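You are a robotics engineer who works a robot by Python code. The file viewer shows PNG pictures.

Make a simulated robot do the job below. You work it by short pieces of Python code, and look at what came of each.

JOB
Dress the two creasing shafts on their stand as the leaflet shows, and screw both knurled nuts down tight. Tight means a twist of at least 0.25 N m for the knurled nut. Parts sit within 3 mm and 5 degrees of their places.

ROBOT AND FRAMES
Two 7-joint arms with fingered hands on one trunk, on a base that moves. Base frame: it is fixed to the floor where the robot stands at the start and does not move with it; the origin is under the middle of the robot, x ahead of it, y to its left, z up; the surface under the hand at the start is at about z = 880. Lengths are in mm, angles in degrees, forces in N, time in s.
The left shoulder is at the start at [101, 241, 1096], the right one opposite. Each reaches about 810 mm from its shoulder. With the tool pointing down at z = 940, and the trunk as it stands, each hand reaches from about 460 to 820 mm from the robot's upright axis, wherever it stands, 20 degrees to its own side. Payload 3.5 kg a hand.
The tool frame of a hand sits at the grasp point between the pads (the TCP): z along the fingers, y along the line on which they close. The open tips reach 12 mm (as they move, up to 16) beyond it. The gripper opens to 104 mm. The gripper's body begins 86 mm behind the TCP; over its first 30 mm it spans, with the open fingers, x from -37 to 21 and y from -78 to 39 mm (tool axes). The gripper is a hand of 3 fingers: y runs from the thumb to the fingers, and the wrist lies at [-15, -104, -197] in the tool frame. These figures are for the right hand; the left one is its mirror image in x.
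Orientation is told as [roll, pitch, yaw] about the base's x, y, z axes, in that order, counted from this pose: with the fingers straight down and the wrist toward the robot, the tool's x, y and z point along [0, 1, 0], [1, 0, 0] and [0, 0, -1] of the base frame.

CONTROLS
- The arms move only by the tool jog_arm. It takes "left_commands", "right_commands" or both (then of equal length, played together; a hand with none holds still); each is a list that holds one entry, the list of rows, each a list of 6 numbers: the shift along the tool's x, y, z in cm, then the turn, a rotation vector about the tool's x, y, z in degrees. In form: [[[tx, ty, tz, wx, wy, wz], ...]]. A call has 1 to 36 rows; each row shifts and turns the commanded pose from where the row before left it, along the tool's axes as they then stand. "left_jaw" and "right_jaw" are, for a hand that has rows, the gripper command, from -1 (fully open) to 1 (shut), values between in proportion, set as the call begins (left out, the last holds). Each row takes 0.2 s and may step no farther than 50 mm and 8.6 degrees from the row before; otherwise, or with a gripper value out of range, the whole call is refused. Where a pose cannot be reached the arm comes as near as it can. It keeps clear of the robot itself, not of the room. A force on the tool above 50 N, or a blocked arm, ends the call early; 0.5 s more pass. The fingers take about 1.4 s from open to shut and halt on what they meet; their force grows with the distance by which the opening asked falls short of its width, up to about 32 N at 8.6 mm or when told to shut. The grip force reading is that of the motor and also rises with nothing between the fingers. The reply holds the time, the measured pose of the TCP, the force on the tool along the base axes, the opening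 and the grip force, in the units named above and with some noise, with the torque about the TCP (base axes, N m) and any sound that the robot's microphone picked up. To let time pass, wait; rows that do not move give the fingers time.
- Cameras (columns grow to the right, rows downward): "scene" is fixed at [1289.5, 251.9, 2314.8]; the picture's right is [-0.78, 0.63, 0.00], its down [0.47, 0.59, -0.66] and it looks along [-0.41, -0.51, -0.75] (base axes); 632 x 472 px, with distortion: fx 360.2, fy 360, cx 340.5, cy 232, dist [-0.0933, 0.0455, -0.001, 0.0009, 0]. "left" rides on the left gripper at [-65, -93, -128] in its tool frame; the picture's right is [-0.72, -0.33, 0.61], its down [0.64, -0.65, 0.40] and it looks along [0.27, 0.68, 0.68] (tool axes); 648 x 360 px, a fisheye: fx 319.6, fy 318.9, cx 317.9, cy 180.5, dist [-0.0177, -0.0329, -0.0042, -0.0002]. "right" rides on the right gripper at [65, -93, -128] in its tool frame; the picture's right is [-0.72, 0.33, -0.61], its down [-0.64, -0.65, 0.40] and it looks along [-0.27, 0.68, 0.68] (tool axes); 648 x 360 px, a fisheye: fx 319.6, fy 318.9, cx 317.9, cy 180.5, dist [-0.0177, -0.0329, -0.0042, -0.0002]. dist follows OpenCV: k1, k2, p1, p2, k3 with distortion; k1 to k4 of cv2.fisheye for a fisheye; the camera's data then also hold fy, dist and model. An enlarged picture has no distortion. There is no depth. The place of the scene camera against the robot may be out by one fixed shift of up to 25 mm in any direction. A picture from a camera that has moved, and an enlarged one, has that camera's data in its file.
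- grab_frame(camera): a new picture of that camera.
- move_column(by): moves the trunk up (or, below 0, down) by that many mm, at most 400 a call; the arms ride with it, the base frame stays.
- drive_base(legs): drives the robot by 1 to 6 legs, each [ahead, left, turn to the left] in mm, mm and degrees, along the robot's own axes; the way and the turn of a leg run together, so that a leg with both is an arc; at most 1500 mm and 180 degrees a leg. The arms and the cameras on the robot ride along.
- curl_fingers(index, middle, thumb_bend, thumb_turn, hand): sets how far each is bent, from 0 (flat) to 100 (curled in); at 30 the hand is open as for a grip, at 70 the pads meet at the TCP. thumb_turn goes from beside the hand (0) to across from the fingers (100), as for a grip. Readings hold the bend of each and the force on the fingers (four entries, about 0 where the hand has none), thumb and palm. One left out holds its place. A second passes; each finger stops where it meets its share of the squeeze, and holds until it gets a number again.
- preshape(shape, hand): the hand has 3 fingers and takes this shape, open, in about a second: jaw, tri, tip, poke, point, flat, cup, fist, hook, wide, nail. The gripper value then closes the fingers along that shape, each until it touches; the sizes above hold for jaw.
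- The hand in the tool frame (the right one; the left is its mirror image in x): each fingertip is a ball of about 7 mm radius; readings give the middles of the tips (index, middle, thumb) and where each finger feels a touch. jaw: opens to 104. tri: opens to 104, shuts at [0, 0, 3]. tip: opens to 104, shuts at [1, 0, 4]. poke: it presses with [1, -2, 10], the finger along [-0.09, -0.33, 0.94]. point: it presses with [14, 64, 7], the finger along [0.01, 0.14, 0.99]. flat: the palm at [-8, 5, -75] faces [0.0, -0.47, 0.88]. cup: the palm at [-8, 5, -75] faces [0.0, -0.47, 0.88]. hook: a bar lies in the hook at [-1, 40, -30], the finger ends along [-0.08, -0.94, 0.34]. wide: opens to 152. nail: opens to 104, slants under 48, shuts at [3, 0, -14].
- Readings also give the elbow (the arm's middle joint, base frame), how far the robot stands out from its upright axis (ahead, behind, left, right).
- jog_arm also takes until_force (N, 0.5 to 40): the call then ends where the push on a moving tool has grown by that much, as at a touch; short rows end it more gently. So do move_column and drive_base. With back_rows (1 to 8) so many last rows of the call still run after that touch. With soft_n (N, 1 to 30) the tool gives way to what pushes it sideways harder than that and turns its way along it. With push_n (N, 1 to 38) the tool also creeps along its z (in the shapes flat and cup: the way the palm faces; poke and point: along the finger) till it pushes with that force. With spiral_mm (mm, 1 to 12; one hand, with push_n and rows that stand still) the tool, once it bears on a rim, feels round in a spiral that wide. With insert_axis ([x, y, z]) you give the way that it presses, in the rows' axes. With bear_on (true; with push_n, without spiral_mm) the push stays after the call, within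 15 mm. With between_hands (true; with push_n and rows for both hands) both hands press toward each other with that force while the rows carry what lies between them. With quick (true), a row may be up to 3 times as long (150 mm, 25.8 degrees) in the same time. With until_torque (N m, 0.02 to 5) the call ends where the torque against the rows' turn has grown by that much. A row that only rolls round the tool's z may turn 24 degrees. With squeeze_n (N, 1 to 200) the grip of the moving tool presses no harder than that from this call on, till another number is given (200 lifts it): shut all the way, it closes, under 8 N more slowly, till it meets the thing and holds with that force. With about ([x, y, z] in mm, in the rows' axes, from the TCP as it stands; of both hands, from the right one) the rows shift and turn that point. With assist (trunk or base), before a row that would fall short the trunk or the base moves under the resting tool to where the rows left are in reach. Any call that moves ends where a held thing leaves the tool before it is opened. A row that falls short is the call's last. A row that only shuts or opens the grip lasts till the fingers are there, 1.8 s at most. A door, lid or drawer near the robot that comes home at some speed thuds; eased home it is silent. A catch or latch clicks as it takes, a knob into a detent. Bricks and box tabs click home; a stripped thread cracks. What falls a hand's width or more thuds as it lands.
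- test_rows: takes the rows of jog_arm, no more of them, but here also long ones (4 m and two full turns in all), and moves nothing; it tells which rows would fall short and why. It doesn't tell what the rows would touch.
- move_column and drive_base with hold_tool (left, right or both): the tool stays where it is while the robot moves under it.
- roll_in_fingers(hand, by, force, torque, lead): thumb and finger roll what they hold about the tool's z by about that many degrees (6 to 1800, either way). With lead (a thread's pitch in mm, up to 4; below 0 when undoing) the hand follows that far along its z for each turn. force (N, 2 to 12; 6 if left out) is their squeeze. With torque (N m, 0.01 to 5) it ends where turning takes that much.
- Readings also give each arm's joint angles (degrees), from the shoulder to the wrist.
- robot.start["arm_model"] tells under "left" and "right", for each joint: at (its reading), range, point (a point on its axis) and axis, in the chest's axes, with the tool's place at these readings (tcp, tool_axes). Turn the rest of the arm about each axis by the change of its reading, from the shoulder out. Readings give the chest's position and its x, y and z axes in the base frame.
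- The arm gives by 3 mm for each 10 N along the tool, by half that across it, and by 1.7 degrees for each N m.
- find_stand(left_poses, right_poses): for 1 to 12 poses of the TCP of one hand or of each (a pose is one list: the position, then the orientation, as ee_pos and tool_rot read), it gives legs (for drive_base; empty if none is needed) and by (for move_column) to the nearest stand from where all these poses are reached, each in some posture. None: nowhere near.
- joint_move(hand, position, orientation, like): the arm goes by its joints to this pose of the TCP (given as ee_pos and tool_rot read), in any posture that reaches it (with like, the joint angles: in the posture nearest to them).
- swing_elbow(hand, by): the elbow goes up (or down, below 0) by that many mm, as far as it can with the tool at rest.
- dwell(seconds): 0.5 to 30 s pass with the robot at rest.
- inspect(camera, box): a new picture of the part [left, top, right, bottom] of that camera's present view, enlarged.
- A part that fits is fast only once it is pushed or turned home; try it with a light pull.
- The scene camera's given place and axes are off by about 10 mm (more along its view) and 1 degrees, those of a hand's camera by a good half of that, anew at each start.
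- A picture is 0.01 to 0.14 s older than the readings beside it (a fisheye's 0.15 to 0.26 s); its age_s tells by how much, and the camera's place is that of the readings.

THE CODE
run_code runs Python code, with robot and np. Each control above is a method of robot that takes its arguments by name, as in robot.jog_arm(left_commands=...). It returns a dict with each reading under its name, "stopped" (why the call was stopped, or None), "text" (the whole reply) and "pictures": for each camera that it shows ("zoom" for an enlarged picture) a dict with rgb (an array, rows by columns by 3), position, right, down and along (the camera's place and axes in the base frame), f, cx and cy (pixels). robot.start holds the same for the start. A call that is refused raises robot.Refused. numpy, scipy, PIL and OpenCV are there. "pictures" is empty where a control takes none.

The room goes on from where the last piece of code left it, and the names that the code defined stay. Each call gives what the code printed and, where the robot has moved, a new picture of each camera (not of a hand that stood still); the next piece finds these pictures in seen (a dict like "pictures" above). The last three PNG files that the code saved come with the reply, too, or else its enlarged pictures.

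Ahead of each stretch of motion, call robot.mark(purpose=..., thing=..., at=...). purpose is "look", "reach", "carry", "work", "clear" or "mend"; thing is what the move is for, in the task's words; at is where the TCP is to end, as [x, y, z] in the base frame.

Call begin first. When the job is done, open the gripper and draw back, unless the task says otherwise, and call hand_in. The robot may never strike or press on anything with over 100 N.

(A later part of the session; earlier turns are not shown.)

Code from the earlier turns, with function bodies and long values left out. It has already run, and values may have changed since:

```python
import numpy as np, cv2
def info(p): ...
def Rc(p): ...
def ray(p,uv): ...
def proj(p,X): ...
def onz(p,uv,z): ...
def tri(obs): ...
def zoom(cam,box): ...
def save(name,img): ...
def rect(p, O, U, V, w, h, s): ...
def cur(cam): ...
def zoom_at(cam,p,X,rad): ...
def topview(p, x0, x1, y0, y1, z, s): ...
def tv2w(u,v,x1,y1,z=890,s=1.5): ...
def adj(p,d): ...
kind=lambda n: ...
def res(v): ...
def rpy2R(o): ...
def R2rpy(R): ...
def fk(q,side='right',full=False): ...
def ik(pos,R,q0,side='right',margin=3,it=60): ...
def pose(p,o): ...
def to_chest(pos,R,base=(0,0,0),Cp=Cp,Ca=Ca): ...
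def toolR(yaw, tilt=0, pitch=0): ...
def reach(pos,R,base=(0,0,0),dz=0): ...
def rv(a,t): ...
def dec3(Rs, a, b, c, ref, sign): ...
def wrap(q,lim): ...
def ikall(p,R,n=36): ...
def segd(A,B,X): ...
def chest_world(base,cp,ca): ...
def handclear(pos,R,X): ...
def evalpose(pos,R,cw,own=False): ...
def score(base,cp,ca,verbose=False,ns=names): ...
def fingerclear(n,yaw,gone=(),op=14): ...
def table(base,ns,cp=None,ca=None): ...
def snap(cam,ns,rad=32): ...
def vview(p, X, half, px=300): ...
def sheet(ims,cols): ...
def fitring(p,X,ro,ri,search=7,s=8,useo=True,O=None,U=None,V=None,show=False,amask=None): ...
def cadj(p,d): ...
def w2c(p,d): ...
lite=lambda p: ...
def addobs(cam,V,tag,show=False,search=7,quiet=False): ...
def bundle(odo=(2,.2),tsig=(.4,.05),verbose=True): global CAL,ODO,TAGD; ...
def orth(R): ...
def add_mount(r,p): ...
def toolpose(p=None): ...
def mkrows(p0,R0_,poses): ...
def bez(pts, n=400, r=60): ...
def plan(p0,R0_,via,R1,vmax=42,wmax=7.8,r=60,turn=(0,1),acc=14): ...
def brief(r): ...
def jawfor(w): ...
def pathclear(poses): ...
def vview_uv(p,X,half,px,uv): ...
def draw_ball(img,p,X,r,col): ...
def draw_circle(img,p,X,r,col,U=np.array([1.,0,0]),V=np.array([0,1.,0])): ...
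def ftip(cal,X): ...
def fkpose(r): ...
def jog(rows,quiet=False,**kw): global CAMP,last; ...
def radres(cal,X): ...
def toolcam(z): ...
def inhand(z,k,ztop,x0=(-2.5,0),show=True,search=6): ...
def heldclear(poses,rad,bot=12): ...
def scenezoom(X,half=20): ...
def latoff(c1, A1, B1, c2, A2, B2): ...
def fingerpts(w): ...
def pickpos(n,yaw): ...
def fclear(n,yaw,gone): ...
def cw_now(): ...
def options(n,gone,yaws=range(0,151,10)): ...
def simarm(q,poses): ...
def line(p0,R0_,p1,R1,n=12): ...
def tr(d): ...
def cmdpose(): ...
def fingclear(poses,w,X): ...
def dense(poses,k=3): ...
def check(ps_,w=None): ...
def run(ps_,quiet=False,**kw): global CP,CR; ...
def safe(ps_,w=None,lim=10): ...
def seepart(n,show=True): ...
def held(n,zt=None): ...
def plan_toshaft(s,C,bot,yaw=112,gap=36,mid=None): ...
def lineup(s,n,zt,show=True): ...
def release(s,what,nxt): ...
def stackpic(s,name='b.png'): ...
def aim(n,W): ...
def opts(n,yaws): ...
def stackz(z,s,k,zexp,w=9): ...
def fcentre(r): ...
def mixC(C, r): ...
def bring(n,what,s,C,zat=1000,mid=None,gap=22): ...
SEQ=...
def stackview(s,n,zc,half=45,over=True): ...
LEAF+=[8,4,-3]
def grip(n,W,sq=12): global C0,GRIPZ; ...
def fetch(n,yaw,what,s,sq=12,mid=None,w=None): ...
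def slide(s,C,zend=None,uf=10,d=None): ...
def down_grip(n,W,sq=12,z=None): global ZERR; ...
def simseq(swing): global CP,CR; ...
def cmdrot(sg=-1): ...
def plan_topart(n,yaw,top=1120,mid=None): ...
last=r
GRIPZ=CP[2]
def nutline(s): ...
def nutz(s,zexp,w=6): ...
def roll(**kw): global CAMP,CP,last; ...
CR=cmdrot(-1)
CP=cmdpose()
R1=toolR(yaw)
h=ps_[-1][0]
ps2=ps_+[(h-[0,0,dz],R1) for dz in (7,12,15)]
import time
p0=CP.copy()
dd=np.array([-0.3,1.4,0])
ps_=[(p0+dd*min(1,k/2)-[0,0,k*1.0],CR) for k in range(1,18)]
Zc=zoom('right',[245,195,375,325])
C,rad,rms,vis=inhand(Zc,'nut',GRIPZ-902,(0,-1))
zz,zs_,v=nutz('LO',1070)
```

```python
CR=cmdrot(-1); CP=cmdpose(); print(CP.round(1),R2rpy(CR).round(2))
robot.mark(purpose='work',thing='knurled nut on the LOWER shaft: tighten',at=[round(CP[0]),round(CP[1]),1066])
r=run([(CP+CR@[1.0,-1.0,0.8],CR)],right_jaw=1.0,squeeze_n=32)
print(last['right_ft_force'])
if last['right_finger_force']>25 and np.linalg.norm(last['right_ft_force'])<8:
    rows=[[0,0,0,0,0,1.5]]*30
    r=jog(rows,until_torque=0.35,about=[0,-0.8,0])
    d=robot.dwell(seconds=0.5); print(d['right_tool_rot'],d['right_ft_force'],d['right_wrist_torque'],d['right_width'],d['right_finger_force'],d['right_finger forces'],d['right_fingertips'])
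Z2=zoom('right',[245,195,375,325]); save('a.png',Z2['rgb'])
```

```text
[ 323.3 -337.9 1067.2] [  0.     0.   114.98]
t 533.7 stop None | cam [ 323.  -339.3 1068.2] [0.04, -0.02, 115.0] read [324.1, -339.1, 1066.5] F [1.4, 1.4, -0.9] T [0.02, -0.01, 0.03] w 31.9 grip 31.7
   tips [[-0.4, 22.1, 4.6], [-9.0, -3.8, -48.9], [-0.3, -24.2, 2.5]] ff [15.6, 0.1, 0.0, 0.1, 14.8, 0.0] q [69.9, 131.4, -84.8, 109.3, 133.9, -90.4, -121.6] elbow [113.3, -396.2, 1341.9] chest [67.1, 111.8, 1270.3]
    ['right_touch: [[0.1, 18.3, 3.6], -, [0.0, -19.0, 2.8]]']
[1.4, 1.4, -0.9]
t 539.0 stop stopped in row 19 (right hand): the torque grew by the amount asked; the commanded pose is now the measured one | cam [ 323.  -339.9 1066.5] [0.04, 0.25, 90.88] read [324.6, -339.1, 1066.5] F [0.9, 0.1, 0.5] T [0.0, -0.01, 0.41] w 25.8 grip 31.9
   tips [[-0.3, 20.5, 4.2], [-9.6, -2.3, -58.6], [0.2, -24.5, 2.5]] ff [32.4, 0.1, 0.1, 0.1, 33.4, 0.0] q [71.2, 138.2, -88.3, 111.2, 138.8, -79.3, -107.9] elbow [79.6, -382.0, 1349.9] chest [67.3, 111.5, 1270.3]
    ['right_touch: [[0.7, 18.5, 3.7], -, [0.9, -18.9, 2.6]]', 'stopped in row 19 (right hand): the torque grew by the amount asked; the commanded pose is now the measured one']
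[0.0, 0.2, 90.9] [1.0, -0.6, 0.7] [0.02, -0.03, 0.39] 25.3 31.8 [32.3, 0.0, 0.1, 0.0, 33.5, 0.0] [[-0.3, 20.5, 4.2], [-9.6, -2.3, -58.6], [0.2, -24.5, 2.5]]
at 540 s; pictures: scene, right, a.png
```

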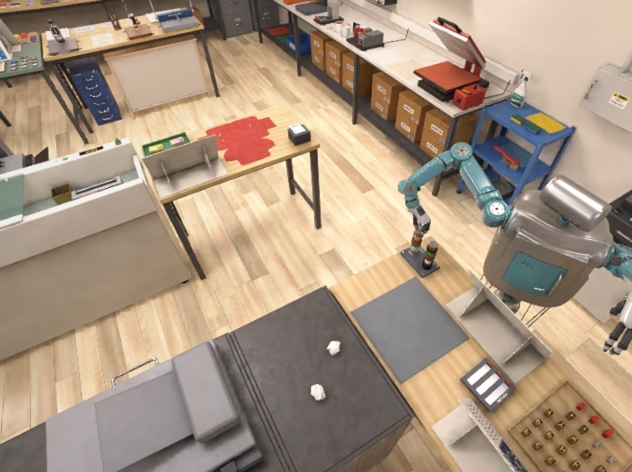

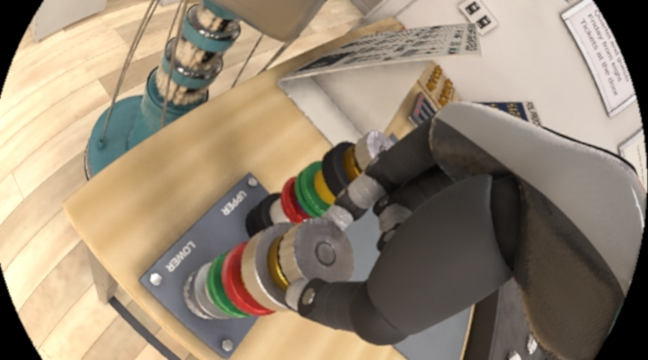

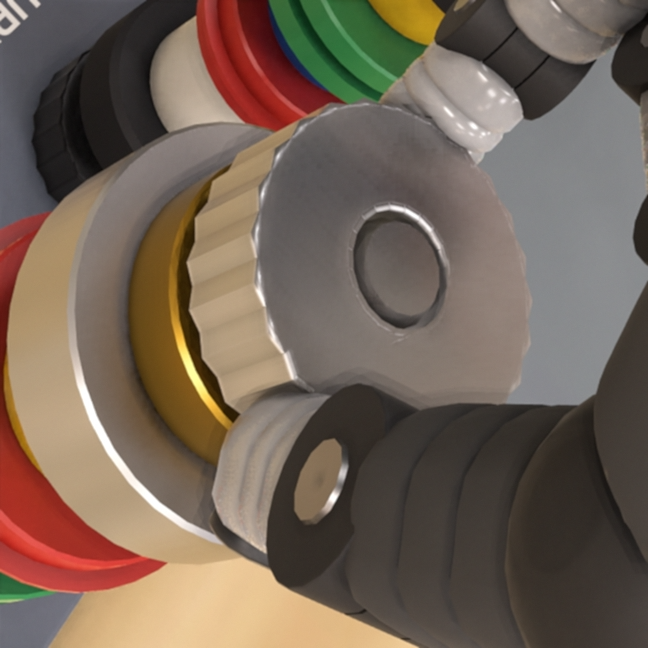

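```python
CR=cmdrot(-1); CP=cmdpose(); print(CP.round(1),R2rpy(CR).round(2))
end=np.array([400.,-370.,1190.])
robot.mark(purpose='clear',thing='knurled nut on the LOWER shaft',at=end.tolist())
run([(CP,CR)],right_jaw=jawfor(60),squeeze_n=200)
ps_=plan(CP,CR,[np.r_[CP[:2],1150],end],toolR(75),r=[40],turn=(.35,1))
safe(ps_,w=104); print([p.round().tolist() for p,R in ps_])
assert last['right_width']>50
run(ps_,right_jaw=-1.0)
```

```text
[ 323.6 -338.2 1066.1] [ 0.04  0.21 90.32]
t 540.9 stop None | cam [ 323.8 -338.7 1067.6] [0.08, 0.23, 90.28] read [324.1, -339.0, 1066.6] F [0.6, -0.2, 0.5] T [-0.03, 0.03, 0.0] w 58.0 grip 0.0
   tips [[0.5, 37.3, 4.3], [-9.0, -4.7, -48.1], [-0.1, -37.2, 1.8]] ff [0.1, 0.0, 0.0, 0.1, 0.0, 0.1] q [71.2, 138.5, -88.4, 111.3, 138.9, -79.0, -107.6] elbow [81.3, -381.1, 1351.4] chest [66.9, 111.6, 1270.3]
    ['right_mean force: [0.74, -0.15, 0.24]']
{'n': 7, 'arm_leaf': 190, 'arm_shaft': 173, 'ikerr': 0, 'jm': 6, 'hand_leaf': 243, 'fing_shaft': 9} [ 124. -379. 1386.] every row is in reach
[[324.0, -338.0, 1079.0], [324.0, -338.0, 1105.0], [331.0, -341.0, 1142.0], [355.0, -351.0, 1166.0], [377.0, -361.0, 1178.0], [392.0, -367.0, 1186.0], [400.0, -370.0, 1190.0]]
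t 542.8 stop None | cam [ 401.3 -371.  1193.2] [-0.13, -0.04, 75.04] read [402.9, -368.9, 1191.3] F [0.0, 0.4, -0.5] T [0.0, 0.04, -0.02] w 104.0 grip 0.1
   tips [[0.6, 58.6, 1.6], [-9.0, -4.7, -48.1], [-0.2, -60.3, 2.3]] ff [0.0, 0.1, 0.0, 0.1, 0.0, 0.0] q [71.6, 129.3, -63.4, 91.9, 141.8, -93.7, -82.6] elbow [126.5, -392.3, 1347.1] chest [67.1, 110.9, 1266.3]
at 543 s; pictures: scene, right
```

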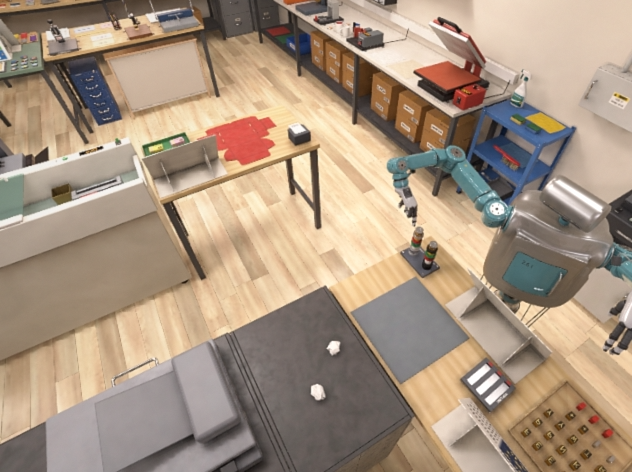

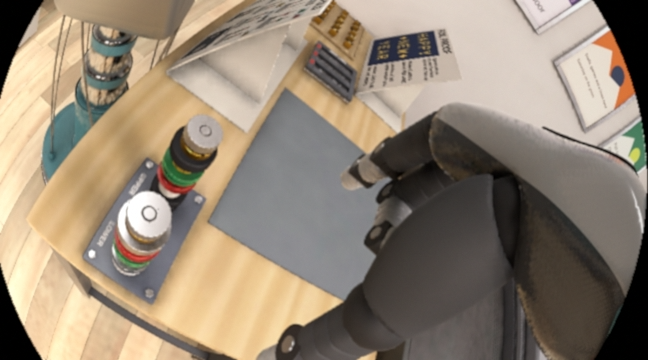

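```python
a=stackview('UP',9,985,half=100); b=stackview('LO',9,985,half=100)
z=stackpic('UP','b.png')
for s in ('UP','LO'): nutz(s,1069.5)
save('a.png',sheet([a,b],2))
zl=scenezoom(np.mean(LEAF,0),60) if False else zoom('scene',[440,260,560,380]); save('c.png',zl['rgb'])
print(SEQ)
```

```text
UP nut top z 1069.26 across -0.11 [ 6.22 18.84] 0.09
LO nut top z 1068.59 across -0.09 [ 6.2  18.79] 0.09
{'UP': ['brass', 'black', 'white', 'red', 'blue', 'green', 'yellow', 'black', 'brass', 'nut'], 'LO': ['brass', 'grey', 'white', 'green', 'blue', 'red', 'yellow', 'grey', 'brass', 'nut']}
at 543 s; pictures: b.png, a.png, c.png
```

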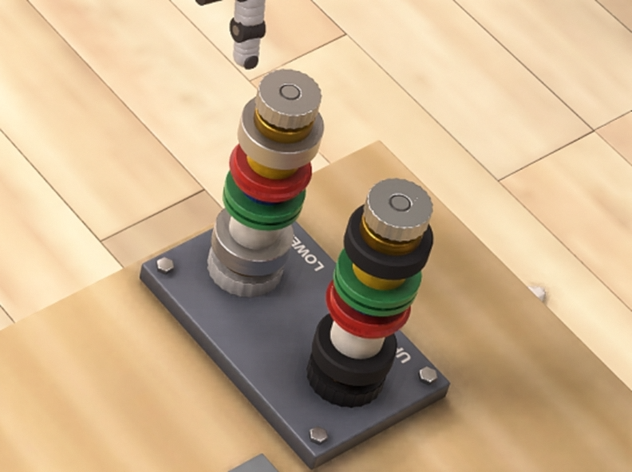

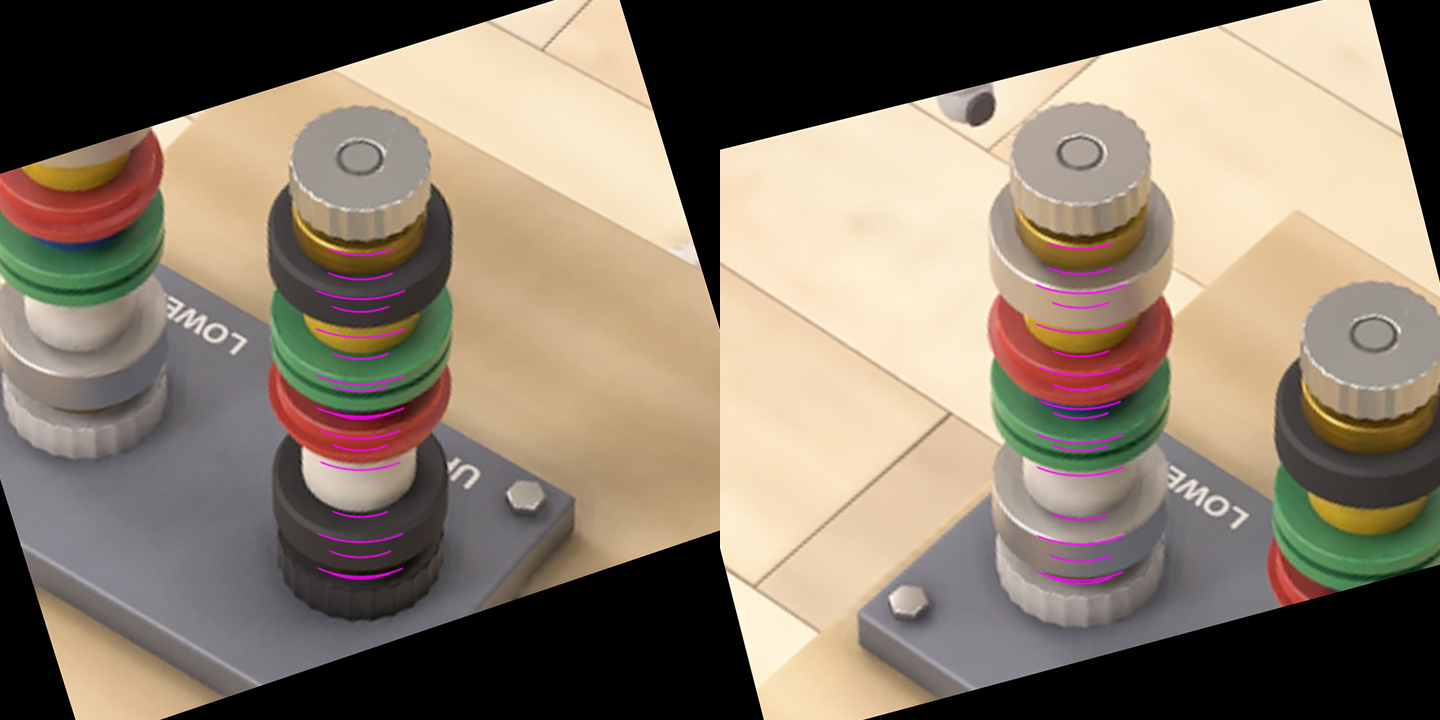

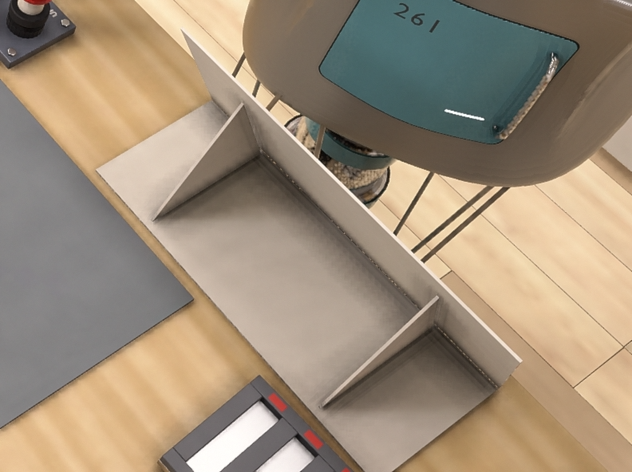

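```python
s0=robot.start['pictures']['scene']['rgb']; s1=robot.grab_frame(camera='scene')['pictures']['scene']['rgb']
f=lambda im:cv2.resize(im[180:472,320:632],None,fx=2.4,fy=2.4,interpolation=cv2.INTER_CUBIC)
save('a.png',np.hstack([f(s0),f(s1)]))
z=zoom('scene',[425,235,485,285]); save('b.png',z['rgb'])
```

```text
at 543 s; pictures: a.png, b.png
```

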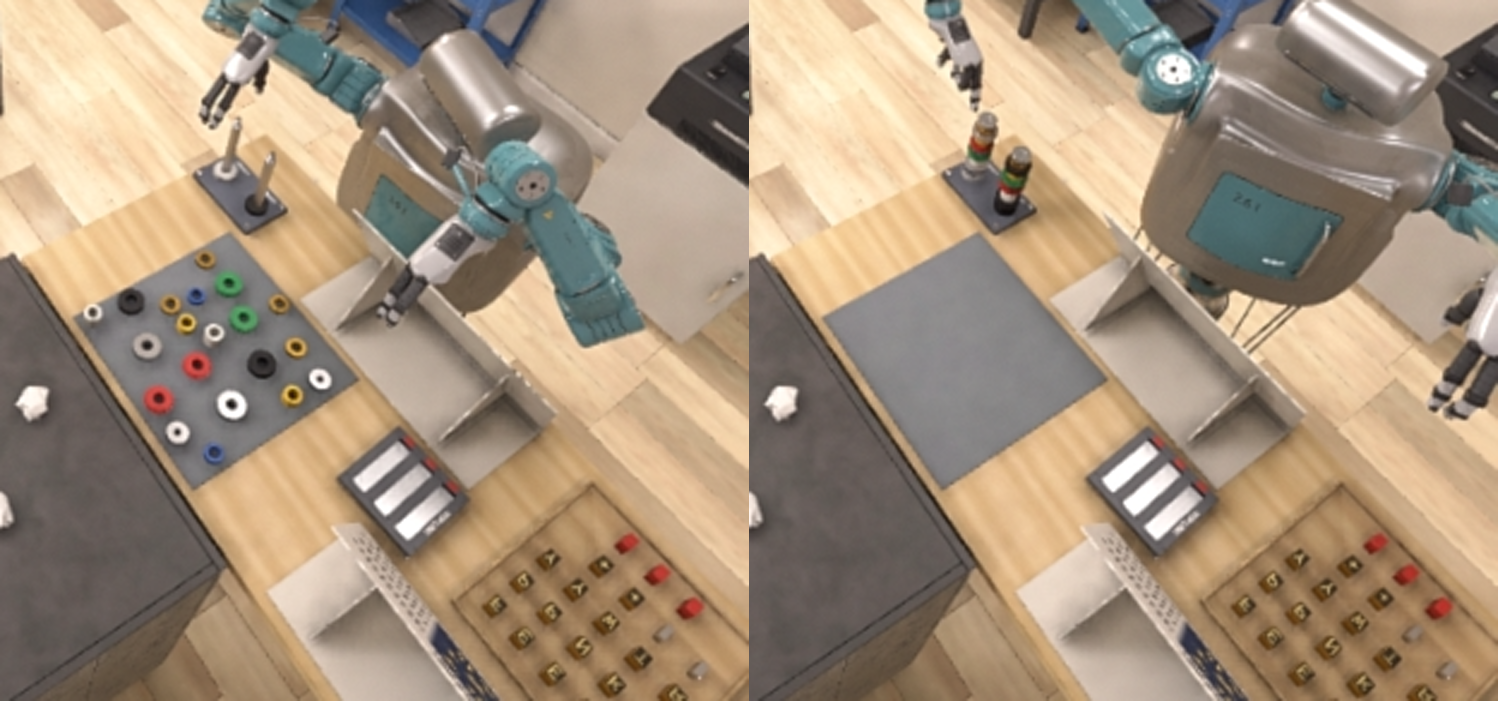

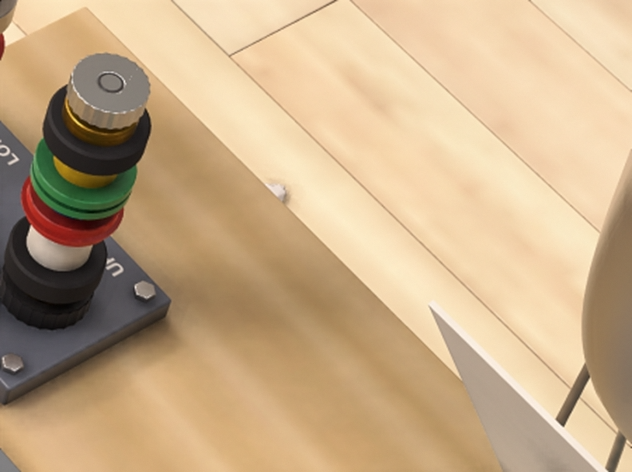

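Request:
hand_in()

```text
Handed in.
```

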